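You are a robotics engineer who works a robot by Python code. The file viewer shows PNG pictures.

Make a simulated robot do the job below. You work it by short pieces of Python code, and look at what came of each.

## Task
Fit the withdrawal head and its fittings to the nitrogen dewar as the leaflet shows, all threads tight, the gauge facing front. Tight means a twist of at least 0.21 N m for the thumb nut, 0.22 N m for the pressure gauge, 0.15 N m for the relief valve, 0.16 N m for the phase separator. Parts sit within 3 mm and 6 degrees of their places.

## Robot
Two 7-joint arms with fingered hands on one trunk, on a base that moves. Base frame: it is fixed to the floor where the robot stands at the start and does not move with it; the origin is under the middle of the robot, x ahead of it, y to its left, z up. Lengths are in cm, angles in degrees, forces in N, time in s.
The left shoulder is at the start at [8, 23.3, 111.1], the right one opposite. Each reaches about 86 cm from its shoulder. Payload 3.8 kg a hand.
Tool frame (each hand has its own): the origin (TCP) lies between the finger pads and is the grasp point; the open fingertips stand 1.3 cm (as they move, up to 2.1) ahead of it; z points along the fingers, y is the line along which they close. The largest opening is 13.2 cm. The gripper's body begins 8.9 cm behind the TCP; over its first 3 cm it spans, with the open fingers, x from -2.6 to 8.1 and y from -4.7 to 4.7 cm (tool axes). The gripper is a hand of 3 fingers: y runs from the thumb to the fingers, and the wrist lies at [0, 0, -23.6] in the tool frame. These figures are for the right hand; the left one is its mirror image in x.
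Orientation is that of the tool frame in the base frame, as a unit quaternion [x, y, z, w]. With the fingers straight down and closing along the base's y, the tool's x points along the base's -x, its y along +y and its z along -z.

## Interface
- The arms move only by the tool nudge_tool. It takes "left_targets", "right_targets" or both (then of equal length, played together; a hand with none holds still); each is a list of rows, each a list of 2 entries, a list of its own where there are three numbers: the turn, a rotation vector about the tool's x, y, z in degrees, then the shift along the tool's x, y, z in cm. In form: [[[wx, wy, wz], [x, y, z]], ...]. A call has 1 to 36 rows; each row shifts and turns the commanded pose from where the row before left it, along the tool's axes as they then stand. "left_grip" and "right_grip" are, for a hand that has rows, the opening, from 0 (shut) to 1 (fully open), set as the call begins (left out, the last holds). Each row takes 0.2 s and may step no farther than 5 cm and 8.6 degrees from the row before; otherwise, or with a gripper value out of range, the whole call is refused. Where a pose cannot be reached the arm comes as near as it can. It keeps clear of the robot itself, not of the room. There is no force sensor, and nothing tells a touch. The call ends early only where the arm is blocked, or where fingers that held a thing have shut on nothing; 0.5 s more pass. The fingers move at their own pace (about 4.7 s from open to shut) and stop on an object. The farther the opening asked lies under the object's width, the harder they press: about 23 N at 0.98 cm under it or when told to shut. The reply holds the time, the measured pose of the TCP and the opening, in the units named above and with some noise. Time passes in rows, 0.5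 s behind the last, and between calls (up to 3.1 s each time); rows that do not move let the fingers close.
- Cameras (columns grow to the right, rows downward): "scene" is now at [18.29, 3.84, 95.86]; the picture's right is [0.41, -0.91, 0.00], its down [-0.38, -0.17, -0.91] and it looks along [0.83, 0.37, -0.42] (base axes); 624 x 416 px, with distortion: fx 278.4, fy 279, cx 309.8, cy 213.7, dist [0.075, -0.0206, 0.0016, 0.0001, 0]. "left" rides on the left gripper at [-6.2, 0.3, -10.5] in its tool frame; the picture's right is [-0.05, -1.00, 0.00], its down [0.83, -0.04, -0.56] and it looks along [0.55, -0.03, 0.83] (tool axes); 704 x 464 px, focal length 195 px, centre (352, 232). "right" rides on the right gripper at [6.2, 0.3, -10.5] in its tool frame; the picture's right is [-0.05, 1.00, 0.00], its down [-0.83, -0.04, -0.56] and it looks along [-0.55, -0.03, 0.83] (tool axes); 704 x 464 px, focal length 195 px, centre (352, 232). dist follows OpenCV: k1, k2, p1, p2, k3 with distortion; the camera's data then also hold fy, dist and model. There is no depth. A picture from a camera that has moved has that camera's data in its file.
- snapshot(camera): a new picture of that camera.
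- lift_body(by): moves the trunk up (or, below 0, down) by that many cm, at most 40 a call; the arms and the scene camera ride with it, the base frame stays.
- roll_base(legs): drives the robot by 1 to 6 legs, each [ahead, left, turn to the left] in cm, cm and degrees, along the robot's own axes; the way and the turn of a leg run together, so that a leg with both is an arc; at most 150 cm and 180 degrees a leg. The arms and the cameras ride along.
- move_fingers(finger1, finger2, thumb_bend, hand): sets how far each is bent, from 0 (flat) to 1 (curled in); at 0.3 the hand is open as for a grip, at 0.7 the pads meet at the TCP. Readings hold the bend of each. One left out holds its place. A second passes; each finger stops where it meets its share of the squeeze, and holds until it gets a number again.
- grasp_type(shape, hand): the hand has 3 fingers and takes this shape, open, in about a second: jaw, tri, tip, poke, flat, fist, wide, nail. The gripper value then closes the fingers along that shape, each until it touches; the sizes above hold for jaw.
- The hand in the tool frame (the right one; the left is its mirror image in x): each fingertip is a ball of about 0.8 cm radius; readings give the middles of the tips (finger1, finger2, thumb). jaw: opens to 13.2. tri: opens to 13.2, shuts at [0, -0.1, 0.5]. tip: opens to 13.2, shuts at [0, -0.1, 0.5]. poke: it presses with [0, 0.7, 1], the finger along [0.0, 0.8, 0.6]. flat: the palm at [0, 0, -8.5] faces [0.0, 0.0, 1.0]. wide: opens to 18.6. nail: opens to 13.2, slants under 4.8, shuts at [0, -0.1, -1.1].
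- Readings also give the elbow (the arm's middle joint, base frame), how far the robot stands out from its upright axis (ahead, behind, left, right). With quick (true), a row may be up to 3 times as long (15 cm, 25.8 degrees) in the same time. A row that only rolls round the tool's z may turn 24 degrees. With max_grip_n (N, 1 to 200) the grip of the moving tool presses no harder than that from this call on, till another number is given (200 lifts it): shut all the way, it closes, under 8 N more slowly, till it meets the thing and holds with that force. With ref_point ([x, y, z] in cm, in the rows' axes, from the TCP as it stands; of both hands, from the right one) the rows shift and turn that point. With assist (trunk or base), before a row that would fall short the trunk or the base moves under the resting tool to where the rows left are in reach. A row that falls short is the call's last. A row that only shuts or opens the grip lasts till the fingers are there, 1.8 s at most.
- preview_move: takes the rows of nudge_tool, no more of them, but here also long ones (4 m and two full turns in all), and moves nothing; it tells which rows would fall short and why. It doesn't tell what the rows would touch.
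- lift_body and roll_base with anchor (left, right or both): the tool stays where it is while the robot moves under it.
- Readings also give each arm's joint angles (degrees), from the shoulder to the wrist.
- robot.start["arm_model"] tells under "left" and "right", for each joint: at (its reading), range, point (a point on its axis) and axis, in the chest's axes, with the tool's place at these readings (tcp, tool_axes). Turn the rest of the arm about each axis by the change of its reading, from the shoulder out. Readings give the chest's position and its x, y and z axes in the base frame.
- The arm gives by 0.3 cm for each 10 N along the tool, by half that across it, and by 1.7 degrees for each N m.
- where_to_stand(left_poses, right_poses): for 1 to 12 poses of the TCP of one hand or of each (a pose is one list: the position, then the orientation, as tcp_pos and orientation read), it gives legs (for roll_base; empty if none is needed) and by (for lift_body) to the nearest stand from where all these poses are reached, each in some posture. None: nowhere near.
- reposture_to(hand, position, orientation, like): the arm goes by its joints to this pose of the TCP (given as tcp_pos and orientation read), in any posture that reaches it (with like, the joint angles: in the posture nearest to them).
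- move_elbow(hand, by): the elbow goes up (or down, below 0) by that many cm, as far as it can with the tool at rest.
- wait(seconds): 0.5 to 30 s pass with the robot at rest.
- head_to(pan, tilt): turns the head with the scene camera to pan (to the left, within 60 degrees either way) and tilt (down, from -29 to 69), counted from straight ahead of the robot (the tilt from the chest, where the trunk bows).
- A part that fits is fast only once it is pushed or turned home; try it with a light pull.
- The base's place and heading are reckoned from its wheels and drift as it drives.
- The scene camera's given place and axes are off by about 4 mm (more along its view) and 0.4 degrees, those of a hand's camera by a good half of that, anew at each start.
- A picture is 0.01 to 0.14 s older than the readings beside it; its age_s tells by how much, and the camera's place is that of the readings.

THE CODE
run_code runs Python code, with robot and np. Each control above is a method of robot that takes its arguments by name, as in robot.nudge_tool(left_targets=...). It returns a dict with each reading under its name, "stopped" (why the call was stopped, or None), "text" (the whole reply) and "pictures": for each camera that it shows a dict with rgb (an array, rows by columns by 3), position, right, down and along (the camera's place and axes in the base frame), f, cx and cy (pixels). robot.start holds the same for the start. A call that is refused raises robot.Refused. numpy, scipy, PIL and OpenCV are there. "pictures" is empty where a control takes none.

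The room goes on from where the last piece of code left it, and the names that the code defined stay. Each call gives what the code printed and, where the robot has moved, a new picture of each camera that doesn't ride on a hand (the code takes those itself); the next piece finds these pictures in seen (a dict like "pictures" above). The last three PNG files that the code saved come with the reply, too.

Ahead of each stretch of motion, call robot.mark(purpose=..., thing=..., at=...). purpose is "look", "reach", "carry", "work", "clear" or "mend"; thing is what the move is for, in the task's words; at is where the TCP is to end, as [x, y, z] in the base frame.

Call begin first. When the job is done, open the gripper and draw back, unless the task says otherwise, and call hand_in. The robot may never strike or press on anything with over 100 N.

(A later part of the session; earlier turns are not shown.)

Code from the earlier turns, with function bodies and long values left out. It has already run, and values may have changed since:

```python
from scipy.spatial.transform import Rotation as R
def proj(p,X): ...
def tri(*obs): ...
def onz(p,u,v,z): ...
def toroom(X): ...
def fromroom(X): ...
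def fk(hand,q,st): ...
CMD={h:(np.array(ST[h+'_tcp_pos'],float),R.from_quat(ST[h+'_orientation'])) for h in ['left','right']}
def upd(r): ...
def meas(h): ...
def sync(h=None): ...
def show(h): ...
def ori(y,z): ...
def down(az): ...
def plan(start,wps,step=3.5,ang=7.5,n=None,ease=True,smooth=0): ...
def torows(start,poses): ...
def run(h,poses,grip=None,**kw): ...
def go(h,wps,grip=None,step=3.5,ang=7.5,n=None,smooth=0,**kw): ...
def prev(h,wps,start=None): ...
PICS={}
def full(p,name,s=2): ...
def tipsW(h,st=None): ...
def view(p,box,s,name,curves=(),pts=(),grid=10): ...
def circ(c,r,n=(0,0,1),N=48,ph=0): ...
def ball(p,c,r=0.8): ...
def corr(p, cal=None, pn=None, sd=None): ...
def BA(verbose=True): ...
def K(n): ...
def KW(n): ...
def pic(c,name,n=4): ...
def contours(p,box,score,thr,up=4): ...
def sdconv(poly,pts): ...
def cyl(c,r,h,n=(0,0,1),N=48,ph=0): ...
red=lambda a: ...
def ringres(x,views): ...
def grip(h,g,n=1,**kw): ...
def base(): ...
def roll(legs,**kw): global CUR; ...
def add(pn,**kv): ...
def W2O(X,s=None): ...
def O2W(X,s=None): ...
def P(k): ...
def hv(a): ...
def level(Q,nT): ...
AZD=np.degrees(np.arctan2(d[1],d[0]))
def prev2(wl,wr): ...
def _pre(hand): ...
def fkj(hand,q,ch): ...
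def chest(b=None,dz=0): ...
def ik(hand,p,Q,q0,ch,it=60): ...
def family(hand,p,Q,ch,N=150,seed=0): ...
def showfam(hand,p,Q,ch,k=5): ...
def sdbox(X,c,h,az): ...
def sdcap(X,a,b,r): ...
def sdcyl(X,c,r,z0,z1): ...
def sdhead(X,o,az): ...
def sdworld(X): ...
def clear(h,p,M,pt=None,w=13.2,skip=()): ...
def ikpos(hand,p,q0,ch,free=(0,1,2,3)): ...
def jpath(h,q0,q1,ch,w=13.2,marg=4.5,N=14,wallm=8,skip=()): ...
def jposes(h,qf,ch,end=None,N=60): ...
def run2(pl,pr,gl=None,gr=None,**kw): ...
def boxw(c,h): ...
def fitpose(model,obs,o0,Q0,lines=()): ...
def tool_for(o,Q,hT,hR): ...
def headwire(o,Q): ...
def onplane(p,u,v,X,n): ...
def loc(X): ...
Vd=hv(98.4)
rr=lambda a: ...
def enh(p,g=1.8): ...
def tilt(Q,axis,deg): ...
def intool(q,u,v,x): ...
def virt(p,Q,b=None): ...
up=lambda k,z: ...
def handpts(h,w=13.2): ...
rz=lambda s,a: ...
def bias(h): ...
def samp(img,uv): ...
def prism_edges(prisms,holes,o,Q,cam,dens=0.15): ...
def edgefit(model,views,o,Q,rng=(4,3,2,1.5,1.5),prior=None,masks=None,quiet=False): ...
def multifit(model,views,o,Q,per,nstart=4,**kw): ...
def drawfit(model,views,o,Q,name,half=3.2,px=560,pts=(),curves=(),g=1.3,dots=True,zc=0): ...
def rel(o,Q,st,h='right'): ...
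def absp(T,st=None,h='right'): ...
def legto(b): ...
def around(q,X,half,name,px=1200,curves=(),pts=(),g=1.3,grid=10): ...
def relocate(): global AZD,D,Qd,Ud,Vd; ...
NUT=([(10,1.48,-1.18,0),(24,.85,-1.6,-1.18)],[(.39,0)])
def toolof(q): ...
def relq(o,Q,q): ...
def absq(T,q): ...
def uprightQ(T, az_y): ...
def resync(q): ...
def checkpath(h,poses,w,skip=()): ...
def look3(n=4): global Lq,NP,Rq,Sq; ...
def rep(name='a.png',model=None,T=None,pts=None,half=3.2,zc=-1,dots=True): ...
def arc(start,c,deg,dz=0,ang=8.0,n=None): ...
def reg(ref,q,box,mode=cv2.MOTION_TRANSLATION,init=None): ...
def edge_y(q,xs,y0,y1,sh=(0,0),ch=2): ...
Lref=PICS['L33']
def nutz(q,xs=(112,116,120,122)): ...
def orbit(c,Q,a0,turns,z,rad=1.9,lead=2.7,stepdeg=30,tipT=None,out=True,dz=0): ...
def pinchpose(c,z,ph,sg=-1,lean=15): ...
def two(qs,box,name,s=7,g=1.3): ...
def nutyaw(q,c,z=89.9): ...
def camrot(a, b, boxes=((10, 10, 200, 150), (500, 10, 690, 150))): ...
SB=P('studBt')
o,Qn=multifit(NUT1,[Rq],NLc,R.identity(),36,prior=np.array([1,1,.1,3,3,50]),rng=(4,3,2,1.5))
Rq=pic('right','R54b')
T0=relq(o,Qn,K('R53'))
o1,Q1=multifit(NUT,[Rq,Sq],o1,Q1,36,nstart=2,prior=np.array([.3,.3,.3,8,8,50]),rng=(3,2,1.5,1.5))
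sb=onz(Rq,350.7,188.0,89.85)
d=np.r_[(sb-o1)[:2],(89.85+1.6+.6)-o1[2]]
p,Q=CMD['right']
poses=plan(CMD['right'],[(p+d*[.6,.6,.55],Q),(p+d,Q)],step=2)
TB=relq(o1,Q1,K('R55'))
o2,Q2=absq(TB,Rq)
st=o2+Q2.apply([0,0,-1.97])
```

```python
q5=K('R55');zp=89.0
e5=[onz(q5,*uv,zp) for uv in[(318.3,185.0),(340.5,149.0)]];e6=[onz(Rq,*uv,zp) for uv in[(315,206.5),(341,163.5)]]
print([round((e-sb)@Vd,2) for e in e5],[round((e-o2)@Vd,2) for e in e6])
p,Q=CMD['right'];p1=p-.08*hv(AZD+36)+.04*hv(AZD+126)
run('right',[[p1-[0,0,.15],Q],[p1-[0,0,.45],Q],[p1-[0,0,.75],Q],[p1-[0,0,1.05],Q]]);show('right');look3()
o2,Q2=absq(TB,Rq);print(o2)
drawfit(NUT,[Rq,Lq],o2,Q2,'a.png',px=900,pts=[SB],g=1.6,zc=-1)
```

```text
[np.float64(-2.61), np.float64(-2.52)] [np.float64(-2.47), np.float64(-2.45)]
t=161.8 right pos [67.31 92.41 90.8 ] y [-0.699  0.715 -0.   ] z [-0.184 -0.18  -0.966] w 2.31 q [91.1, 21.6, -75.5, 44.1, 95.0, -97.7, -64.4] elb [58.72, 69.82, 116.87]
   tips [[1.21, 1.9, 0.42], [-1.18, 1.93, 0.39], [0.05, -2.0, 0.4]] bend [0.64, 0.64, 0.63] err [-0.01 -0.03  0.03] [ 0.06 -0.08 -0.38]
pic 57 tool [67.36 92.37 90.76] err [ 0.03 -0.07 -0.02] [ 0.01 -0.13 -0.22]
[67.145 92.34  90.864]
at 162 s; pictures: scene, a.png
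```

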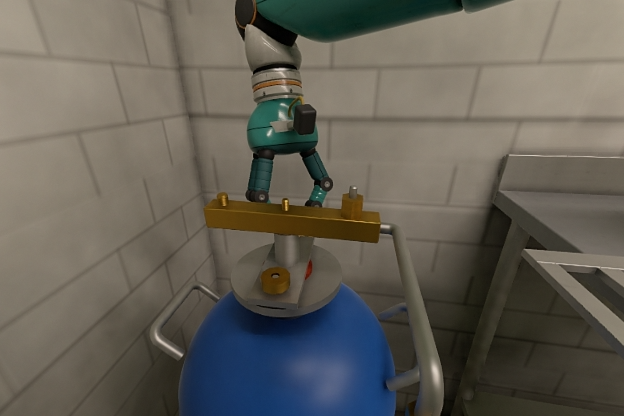

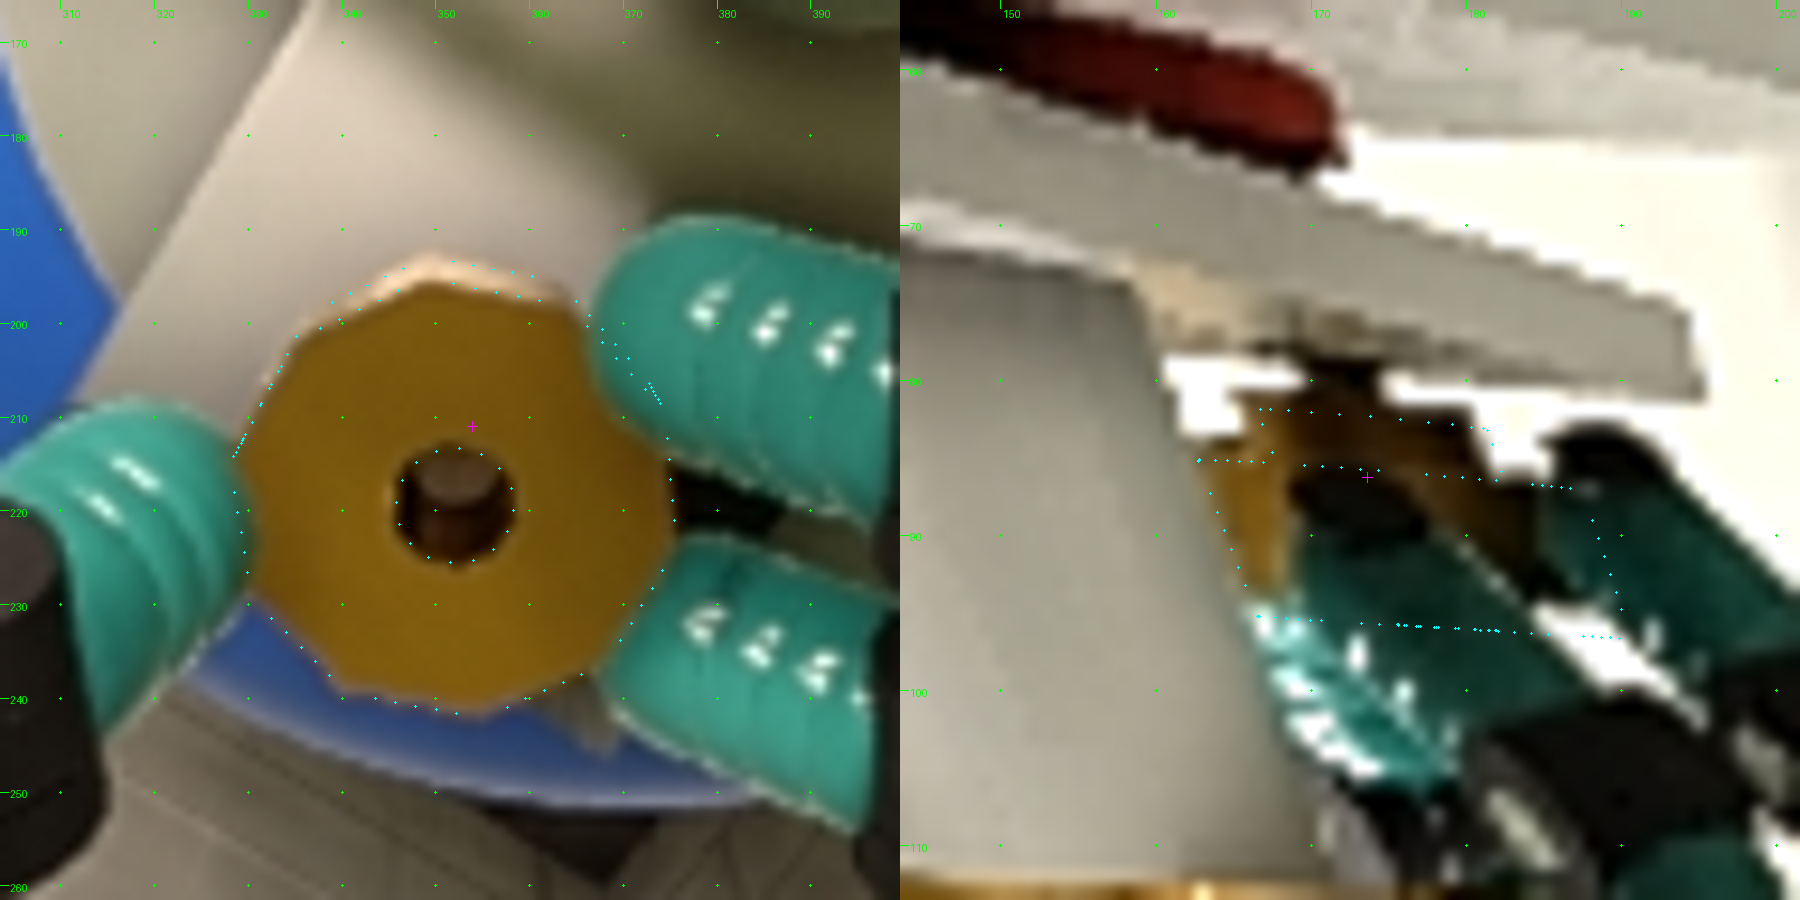

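```python
p,Q=CMD['right'];CB=p+Q.apply(TB[0]+TB[1].apply([0,0,-1.1]));print(CB)
a=[[p-[0,0,.25],Q],[p-[0,0,.5],Q]];a+=arc(a[-1],CB,-78,dz=-.03)
checkpath('right',a,2.3,skip=('studs','plate'))
robot.mark(purpose='work',thing='second thumb nut',at=[float(v) for v in a[-1][0]])
run('right',a);show('right');look3()
o2,Q2=absq(TB,Rq);print(o2,reg(PICS['S33'],Sq,(405,340,450,405)))
drawfit(NUT,[Rq,Lq],o2,Q2,'a.png',px=900,pts=[SB],g=1.6,zc=-1)
```

```text
[67.13  92.412 89.782]
min clearance (np.float64(0.7), 'bar') [np.float64(0.8), np.float64(0.8), np.float64(1.3), np.float64(1.6), np.float64(1.6), np.float64(1.6), np.float64(1.6), np.float64(1.6), np.float64(1.6), np.float64(1.6), np.float64(1.3), np.float64(0.7)]
t=164.5 right pos [67.19 92.23 90.38] y [ 0.543  0.84  -0.004] z [-0.218  0.137 -0.966] w 2.14 q [83.9, 37.0, -70.7, 66.9, 98.9, -81.7, 17.2] elb [62.44, 61.03, 115.6]
   tips [[1.21, 1.7, 0.46], [-1.13, 1.71, 0.44], [0.05, -2.0, 0.4]] bend [0.64, 0.65, 0.63] err [-0.01  0.    0.14] [-0.22  0.04  0.39]
pic 58 tool [67.17 92.15 90.54] err [-0.03 -0.08  0.29] [-0.26  0.08  0.37]
[67.093 92.348 90.643] [-4.683 10.837]
at 164 s; pictures: scene, a.png
```

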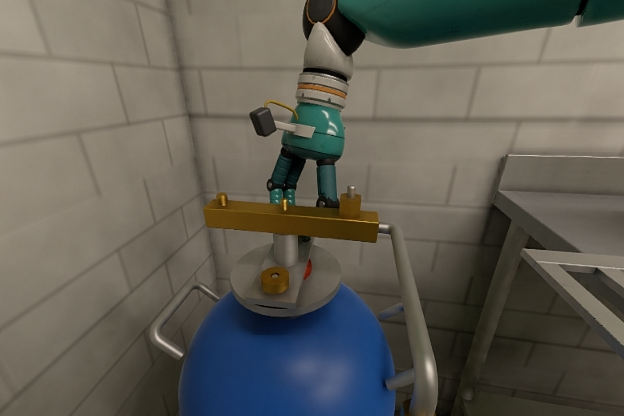

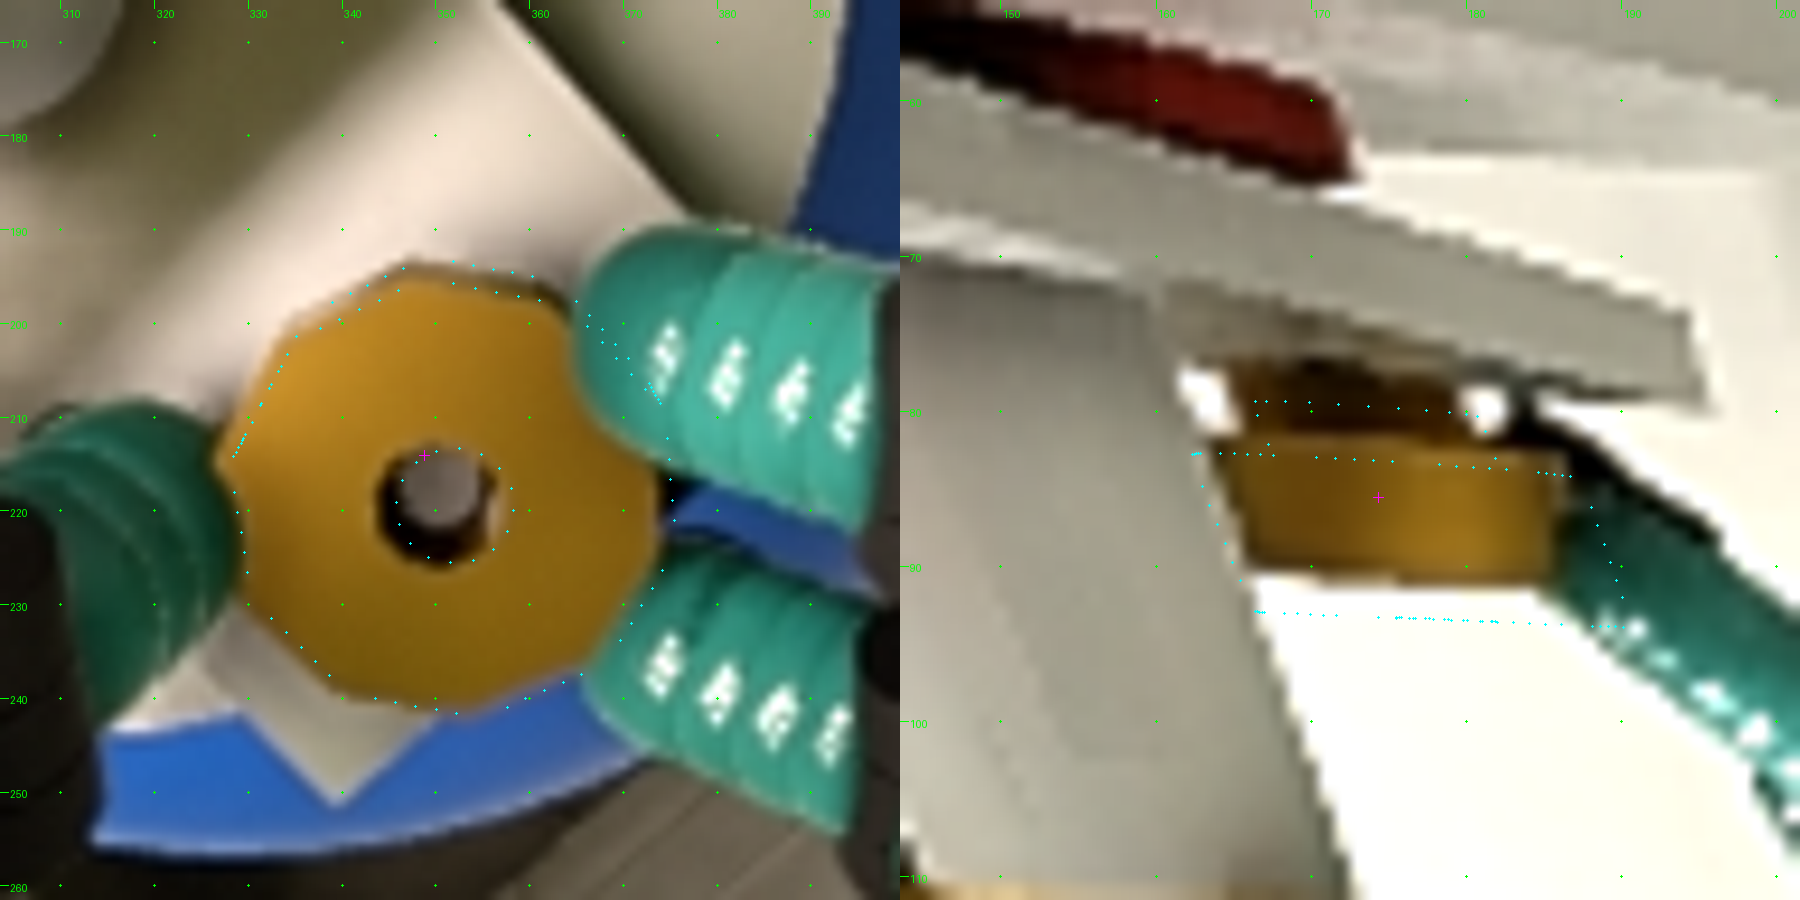

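```python
def nutzB(q,xs=(170,173,176,179,181)):
    sh=reg(Lref,q,(30,15,85,42));y=edge_y(q,xs,83.5,99,sh);return round(onplane(K('L33'),np.mean(xs),y,SB-1.2*hv(-27),hv(-27))[2],3)
def tiltpx(q): return reg(PICS['S33'],q,(405,340,450,405)).round(1)
print(nutzB(Lq))
p,Q=CMD['right'];run('right',[[p+[0,0,.25],Q],[p+[0,0,.5],Q]]);show('right');look3()
print(nutzB(Lq),tiltpx(Sq))
o2,Q2=absq(TB,Rq);drawfit(NUT,[Rq,Lq],o2,Q2,'a.png',px=900,pts=[SB],g=1.6,zc=-1)
```

```text
90.391
t=165.0 right pos [67.07 92.12 90.52] y [ 0.544  0.839 -0.006] z [-0.218  0.135 -0.966] w 2.13 q [84.0, 37.2, -70.6, 67.2, 98.9, -81.8, 17.5] elb [62.36, 60.77, 115.7]
   tips [[1.22, 1.87, 0.47], [-1.15, 1.79, 0.33], [0.05, -2.0, 0.4]] bend [0.64, 0.64, 0.64] err [-0.13 -0.11 -0.22] [-0.35  0.08  0.29]
pic 59 tool [67.3  92.14 90.53] err [ 0.1  -0.09 -0.22] [-0.33  0.14  0.33]
90.363 [-3.5 11.6]
at 165 s; pictures: scene, a.png
```

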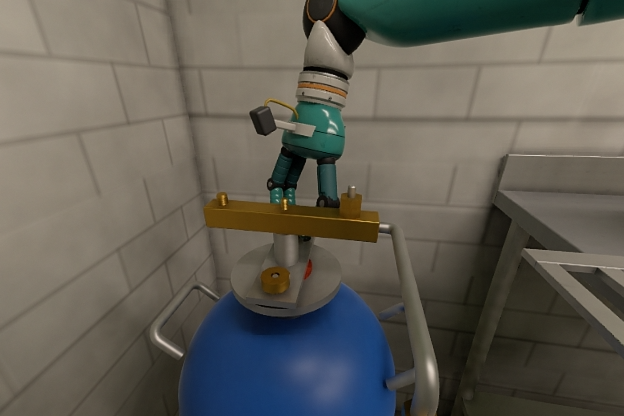

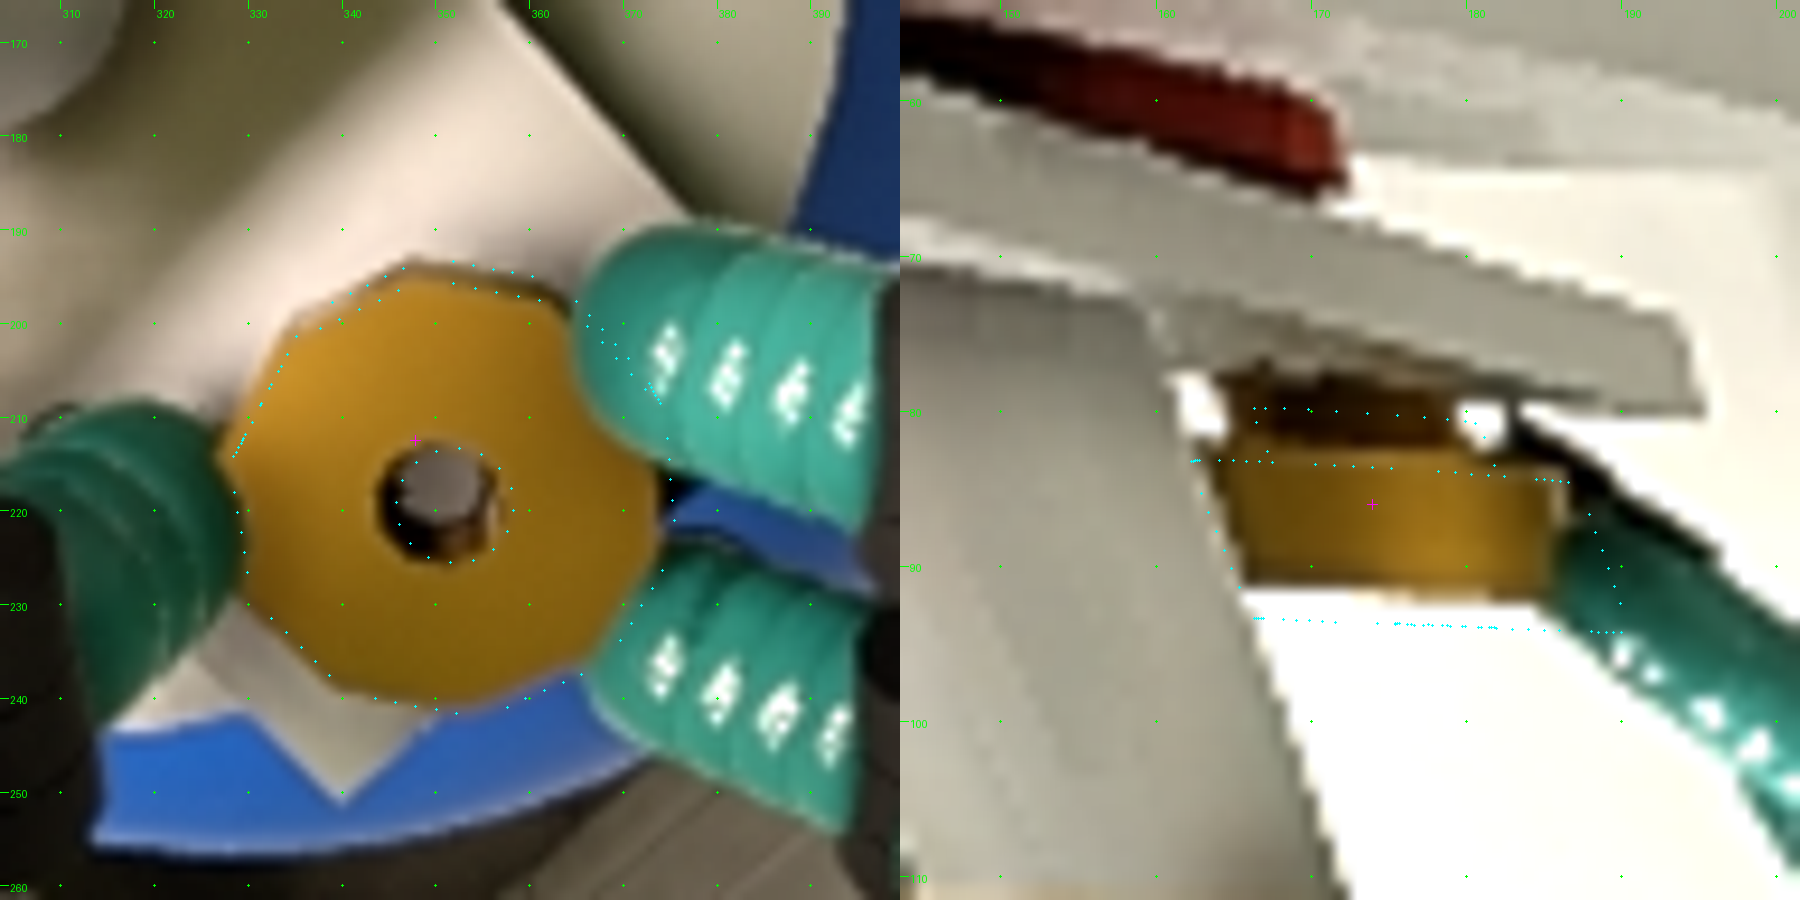

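```python
CB=np.array([67.07,92.28,89.7])
for yaw in (0,-6,-12):
    Qb=R.from_euler('z',yaw,degrees=True)*tilt(down(AZD+90),Vd,12)
    c=[clear('right',p-[.15,.05,0],Q.as_matrix(),None,6.4,('studs','plate')) for p,Q in orbit(CB,Qb,-150,1,89.8,rad=1.78)];print(yaw,min(c),[x[0].item() for x in c])
Qb=R.from_euler('z',-6,degrees=True)*tilt(down(AZD+90),Vd,12)
p,Q=CMD['right'];print('thumb az',np.degrees(np.arctan2(*(p+Q.apply([0,-2,.4])-CB)[[1,0]])))
ob=orbit(CB,Qb,-135,3,90.0,rad=1.76,dz=-.25,out=False)
pre=plan(CMD['right'],[ob[0]],n=5)
for i,(pp,QQ) in enumerate(pre):
    w=min(6.4,2.2+(i+1)*.56);print(w,clear('right',pp,QQ.as_matrix(),None,w,('studs','plate')),[round(np.linalg.norm((pp+QQ.apply(t)-CB)[:2]),2) for t in([0,-w/2-.9,.4],[1.2,w/2+.8,.5],[-1.2,w/2+.8,.5])])
```

```text
0 (np.float64(-0.3), 'bar') [0.4, 0.6, 0.7, 1.4, 1.8, 1.8, 1.8, 1.8, 1.8, 1.8, 1.8, 1.8, 1.1, 0.6, -0.3]
-6 (np.float64(0.0), 'col') [1.3, 1.2, 1.1, 1.6, 1.8, 1.8, 1.8, 1.8, 1.8, 1.8, 1.8, 1.8, 1.8, 1.2, 0.0]
-12 (np.float64(0.0), 'col') [1.5, 1.2, 1.1, 1.6, 1.8, 1.8, 1.8, 1.8, 1.8, 1.8, 1.8, 1.8, 1.8, 1.2, 0.0]
thumb az -122.33446307147366
2.7600000000000002 (np.float64(1.0), 'bar') [np.float64(2.09), np.float64(2.82), np.float64(2.53)]
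3.3200000000000003 (np.float64(1.3), 'bar') [np.float64(2.17), np.float64(3.44), np.float64(2.98)]
3.8800000000000003 (np.float64(1.7), 'bar') [np.float64(2.19), np.float64(4.09), np.float64(3.57)]
4.44 (np.float64(1.9), 'col') [np.float64(2.15), np.float64(4.76), np.float64(4.24)]
5.0 (np.float64(1.9), 'bar') [np.float64(2.03), np.float64(5.44), np.float64(4.96)]
at 165 s; pictures: none, as the robot has not moved
```

```python
pre=plan(CMD['right'],[ob[0]],n=7)
robot.mark(purpose='work',thing='second thumb nut',at=[float(v) for v in ob[-1][0]])
ob=orbit(CB,Qb,-135,28/12,90.0,rad=1.76,dz=-.2,out=False)
run('right',pre+ob[1:],grip=6.4/13.2);show('right');look3()
print(nutzB(Lq),tiltpx(Sq))
o2,Q2=nutyaw(Rq,CB,90.3);drawfit(NUT,[Rq,Lq],o2,Q2,'a.png',px=900,pts=[SB],g=1.6,zc=-1)
```

```text
t=172.8 right pos [66.42 98.14 90.17] y [-0.044  0.999  0.001] z [-0.209 -0.009 -0.978] w 5.83 q [91.2, 16.3, -72.5, 36.1, 96.7, -90.4, -26.0] elb [57.1, 72.35, 116.09]
   tips [[1.22, 4.0, 0.49], [-1.22, 3.96, 0.52], [-0.01, -3.36, 0.42]] bend [0.51, 0.51, 0.54] err [-0.09  0.01 -0.04] [ 0.03  0.06 -0.18]
pic 60 tool [66.41 98.24 90.26] err [-0.1   0.11  0.05] [ 0.01  0.14 -0.2 ]
90.18 [-3.9  7.5]
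fit [67.06 92.33 90.31] axis tilt deg [-1.6  0.1] yaw 45.1 inl 41 / 47 shift [] sd [0.01 0.03 0.05 0.36 0.73 1.28]
yaw mod 36: 9.1
at 173 s; pictures: scene, a.png
```

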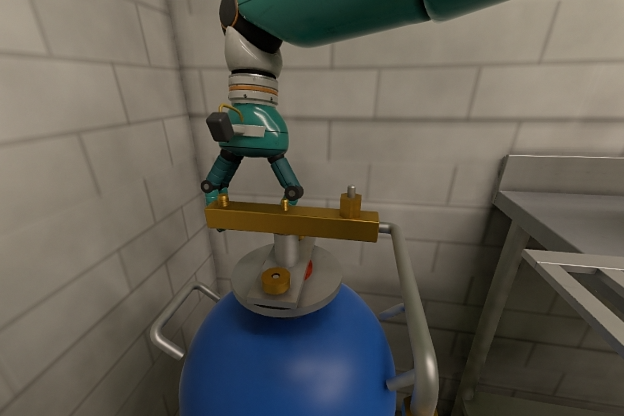

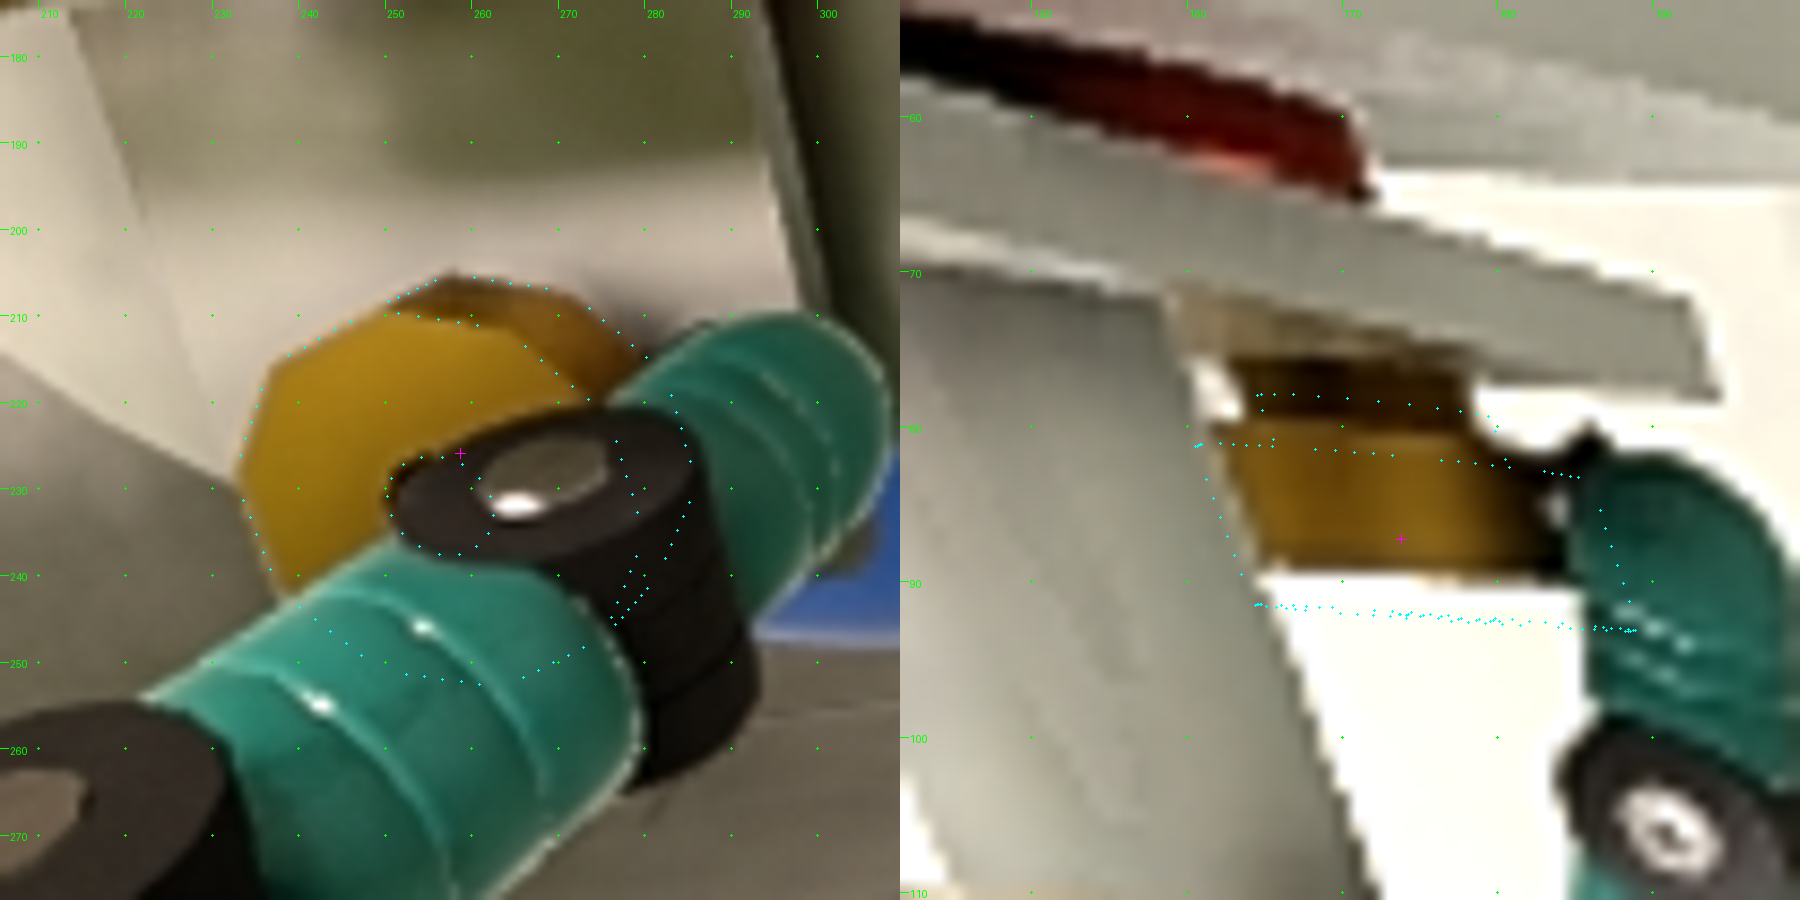

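```python
ob=orbit(CB,Qb,105,3,89.8,rad=1.76,dz=-.24,lead=0,out=False)
run('right',ob);show('right');look3()
print(nutzB(Lq),tiltpx(Sq),nutz(Lq))
o2,Q2=nutyaw(Rq,CB,90.1);drawfit(NUT,[Rq,Lq],o2,Q2,'a.png',px=900,pts=[SB],g=1.6,zc=-1)
two([K('L33'),Lq],(25,10,225,110),'b.png',s=4.5)
```

```text
t=180.6 right pos [66.48 98.34 89.89] y [-0.04   0.999 -0.002] z [-0.213 -0.01  -0.977] w 5.65 q [91.2, 15.1, -72.3, 34.0, 96.4, -90.4, -26.8] elb [56.77, 72.8, 115.96]
   tips [[1.22, 4.0, 0.49], [-1.22, 3.96, 0.52], [0.0, -3.21, 0.28]] bend [0.51, 0.51, 0.55] err [-0.03  0.21 -0.08] [-0.11  0.29 -0.4 ]
pic 61 tool [66.3  98.46 90.06] err [-0.21  0.33  0.09] [ 0.07  0.1  -0.05]
89.984 [-3.7  3.9] 89.868
fit [66.94 92.31 90.32] axis tilt deg [0.  0.1] yaw -10.5 inl 36 / 52 shift [] sd [0.01 0.03 0.04 0.34 0.28 1.6 ]
yaw mod 36: 25.5
at 181 s; pictures: scene, a.png, b.png
```

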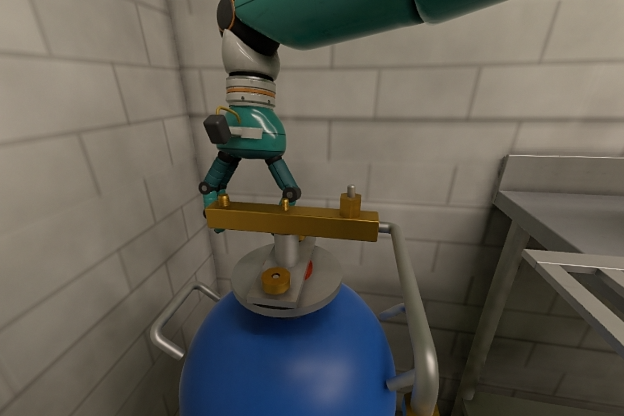

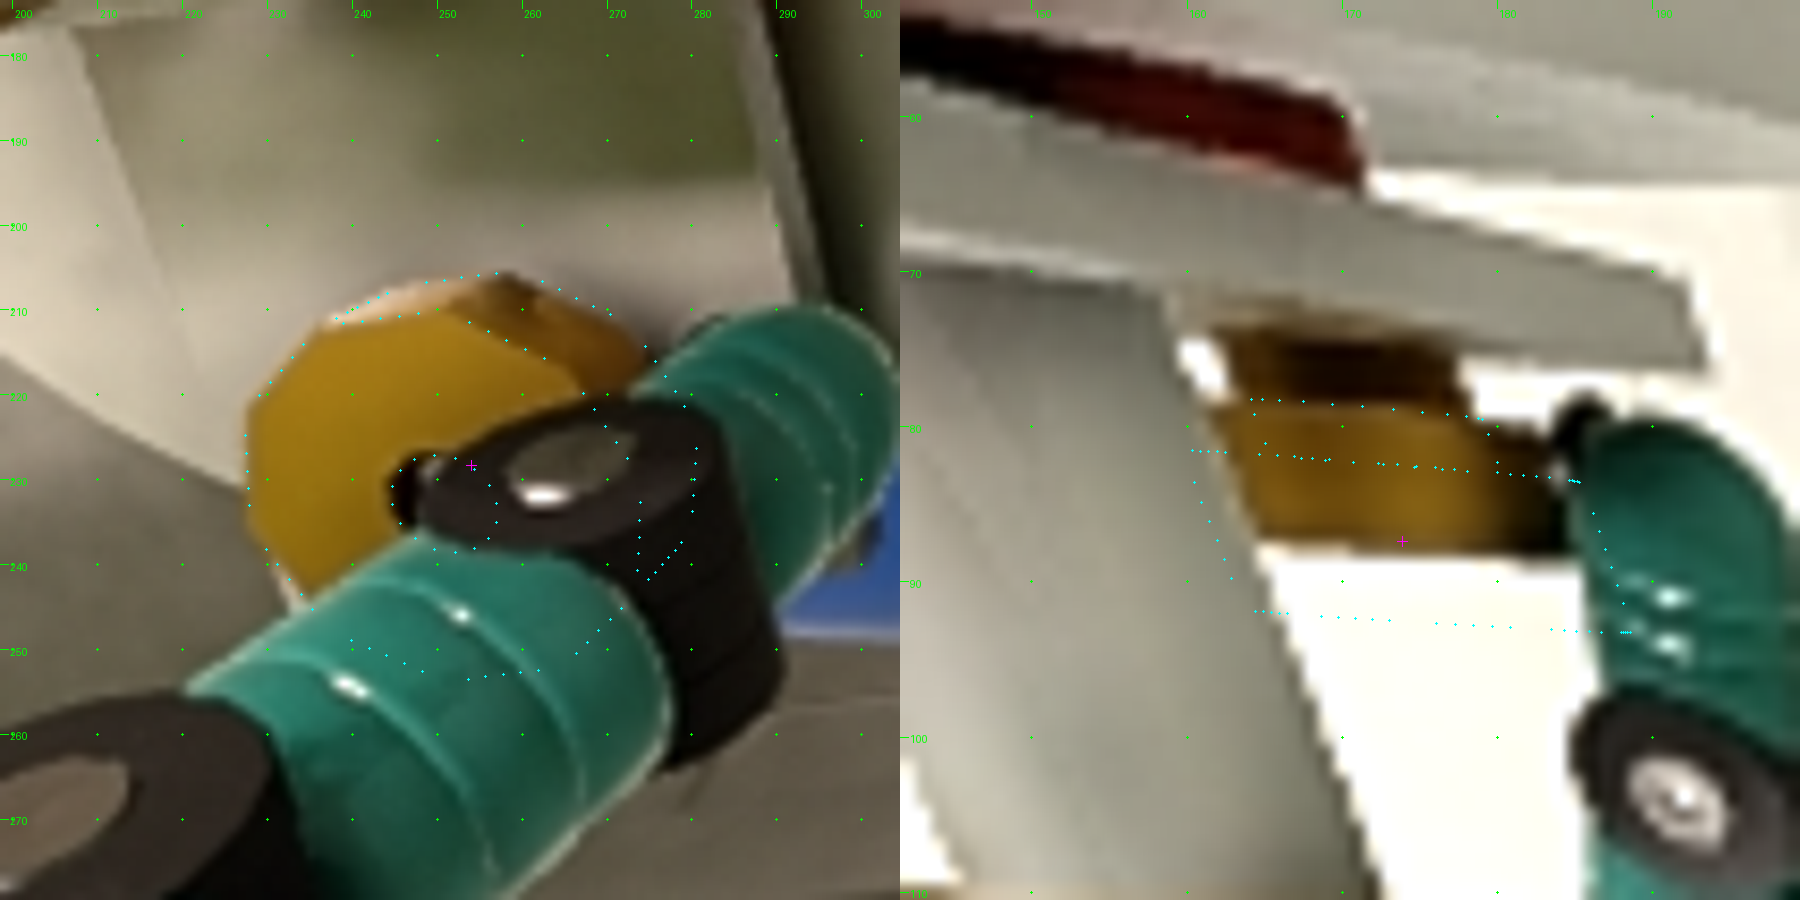

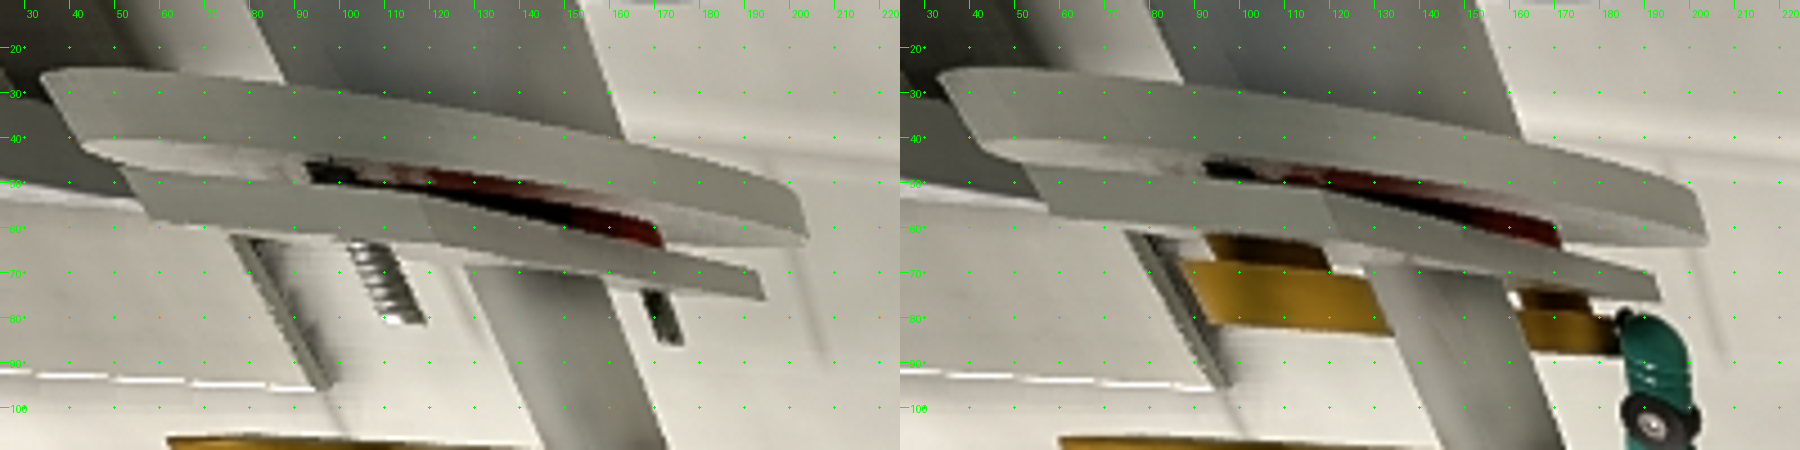

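```python
ob=orbit(CB,Qb,105,5/12,89.56,rad=1.72,dz=-.02,lead=0,out=False)
run('right',ob);show('right');look3(8)
print(nutzB(Lq),tiltpx(Sq),nutz(Lq))
o2,Q2=nutyaw(Rq,CB,90.1);drawfit(NUT,[Rq,Lq],o2,Q2,'a.png',px=900,pts=[SB],g=1.6,zc=-1)
```

```text
t=182.6 right pos [68.39 96.58 90.09] y [-0.054  0.998  0.017] z [-0.197  0.006 -0.98 ] w 5.33 q [89.6, 20.5, -71.3, 40.4, 95.4, -89.7, -27.0] elb [58.62, 70.18, 116.02]
   tips [[1.22, 4.0, 0.49], [-1.22, 3.96, 0.52], [0.0, -2.46, 0.06]] bend [0.51, 0.51, 0.57] err [0.21 1.37 0.14] [ 1.03 -0.61  0.4 ]
pic 62 tool [68.04 95.12 89.85] err [-0.13 -0.09 -0.11] [-0.07  0.01 -0.16]
90.002 [-6.2  2.6] 89.833
fit [66.99 92.25 90.13] axis tilt deg [0.  3.2] yaw 19.3 inl 69 / 76 shift [] sd [0.01 0.01 0.03 0.65 0.27 0.97]
yaw mod 36: 19.3
at 184 s; pictures: scene, a.png
```

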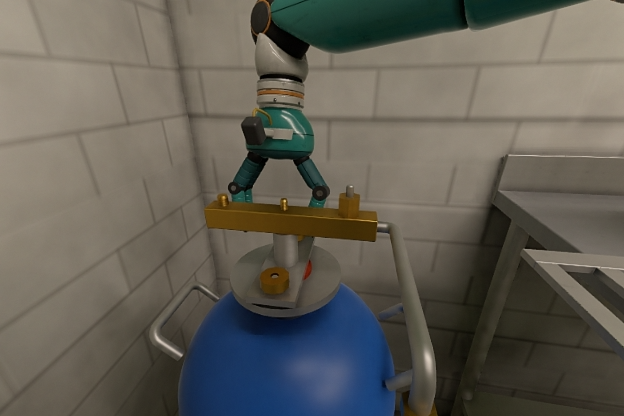

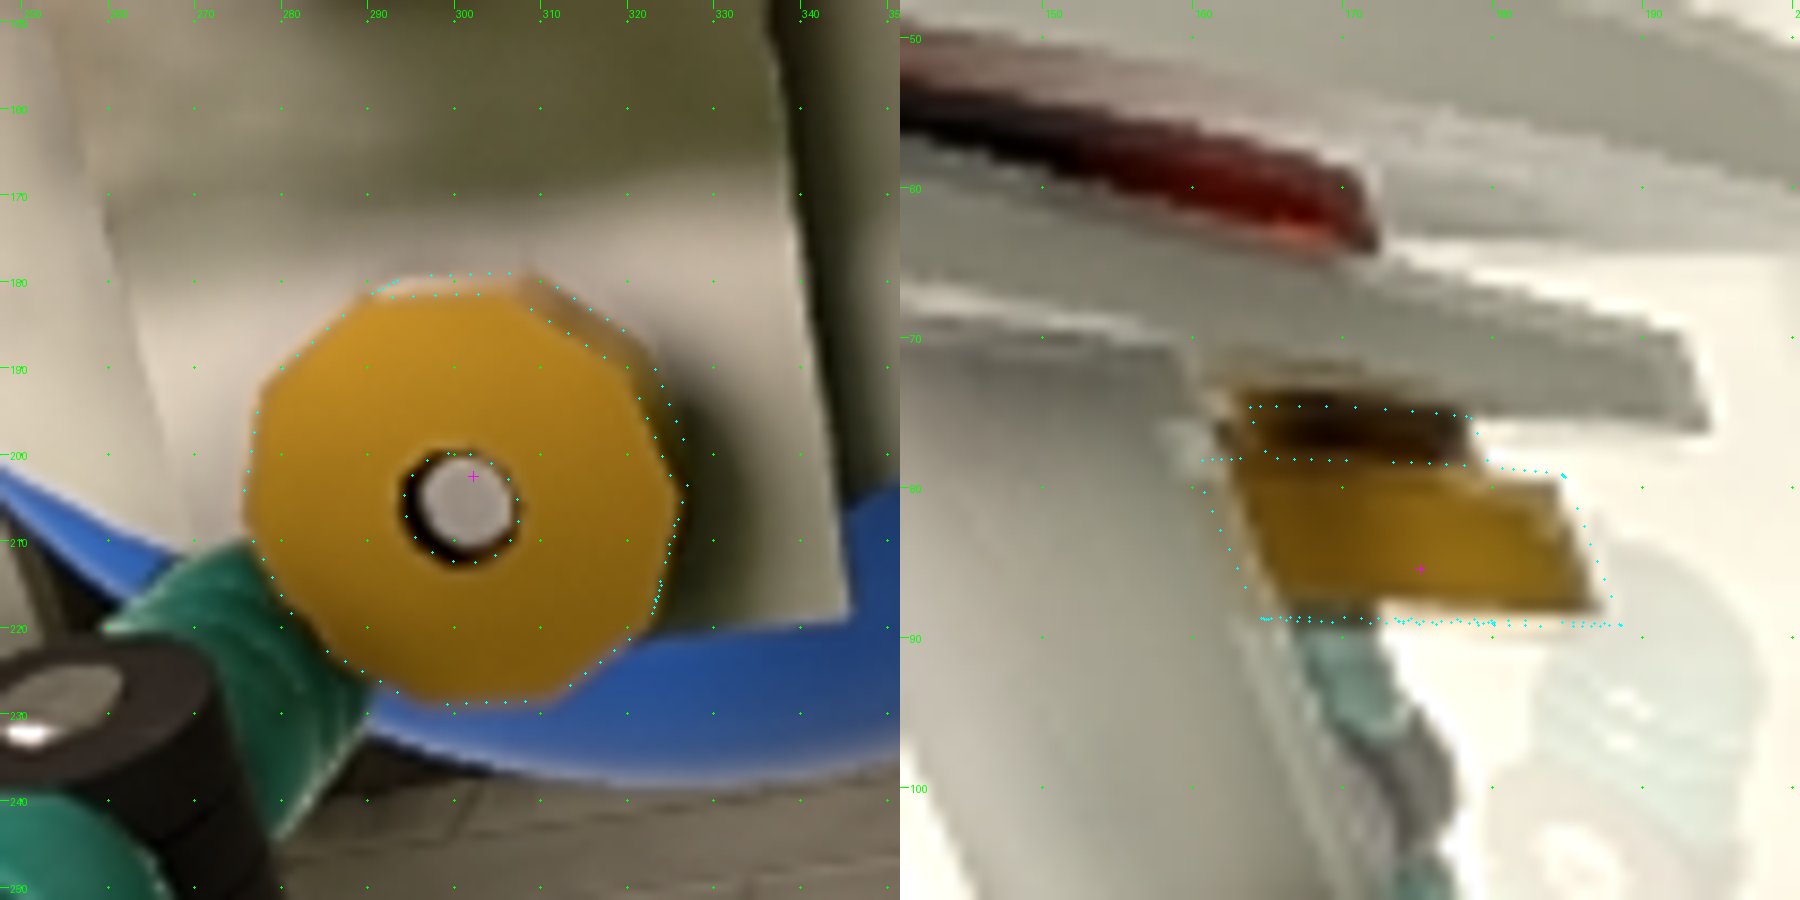

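```python
look3(6)
print(nutzB(Lq),tiltpx(Sq),nutz(Lq))
for i in (50,55,58,60,61,62,63):
    s=PICS[f'S{i}'];l=PICS[f'L{i}']
    print(i,'handleL',reg(PICS['S33'],s,(145,275,225,365)).round(2),'dome',reg(PICS['S33'],s,(335,280,400,345)).round(2),'table',reg(PICS['S33'],s,(485,175,600,300)).round(2),'| L flange',reg(PICS['L33'],l,(30,15,85,40)).round(2),'L wall',reg(PICS['L33'],l,(320,225,380,300)).round(2))
two([K('S61'),Sq],(190,170,460,416),'a.png',s=3.5)
two([K('L61'),Lq],(25,10,225,110),'b.png',s=4.5)
o2,Q2=nutyaw(Rq,CB,90.1);drawfit(NUT,[Rq,Lq],o2,Q2,'c.png',px=900,pts=[SB],g=1.6,zc=-1)
```

```text
pic 63 tool [68.04 95.12 89.85] err [-0.13 -0.09 -0.11] [-0.07  0.01 -0.16]
90.214 [-6.2  2.5] 89.847
50 handleL [-0.12  0.01] dome [-0.01 -0.03] table [-0.11 -0.02] | L flange [-0.11 -0.19] L wall [-0.01 -0.06]
55 handleL [ 0.12 -0.01] dome [-0.27 -0.12] table [ 0.01 -0.09] | L flange [-0.56 -0.37] L wall [-0.07 -0.01]
58 handleL [-0.06 -0.16] dome [-0.56 -0.17] table [-0.66 -0.32] | L flange [ 1.01 -0.57] L wall [ 0.28 -0.49]
60 handleL [0.31 0.12] dome [-0.07  0.12] table [0.05 0.22] | L flange [-0.54 -0.42] L wall [-0.17 -0.02]
61 handleL [0.33 0.11] dome [0.02 0.11] table [0.17 0.2 ] | L flange [-0.44 -0.14] L wall [-0.19  0.05]
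62 handleL [-0.41  0.19] dome [-0.86 -0.11] table [-0.78 -0.11] | L flange [ 0.53 -0.22] L wall [ 0.09 -0.11]
63 handleL [-0.39  0.2 ] dome [-0.85 -0.13] table [-0.81 -0.13] | L flange [ 0.67 -0.48] L wall [ 0.27 -0.37]
fit [66.99 92.25 90.13] axis tilt deg [0.  3.1] yaw 19.4 inl 68 / 75 shift [] sd [0.01 0.01 0.03 0.67 0.27 0.99]
yaw mod 36: 19.4
at 184 s; pictures: a.png, b.png, c.png
```

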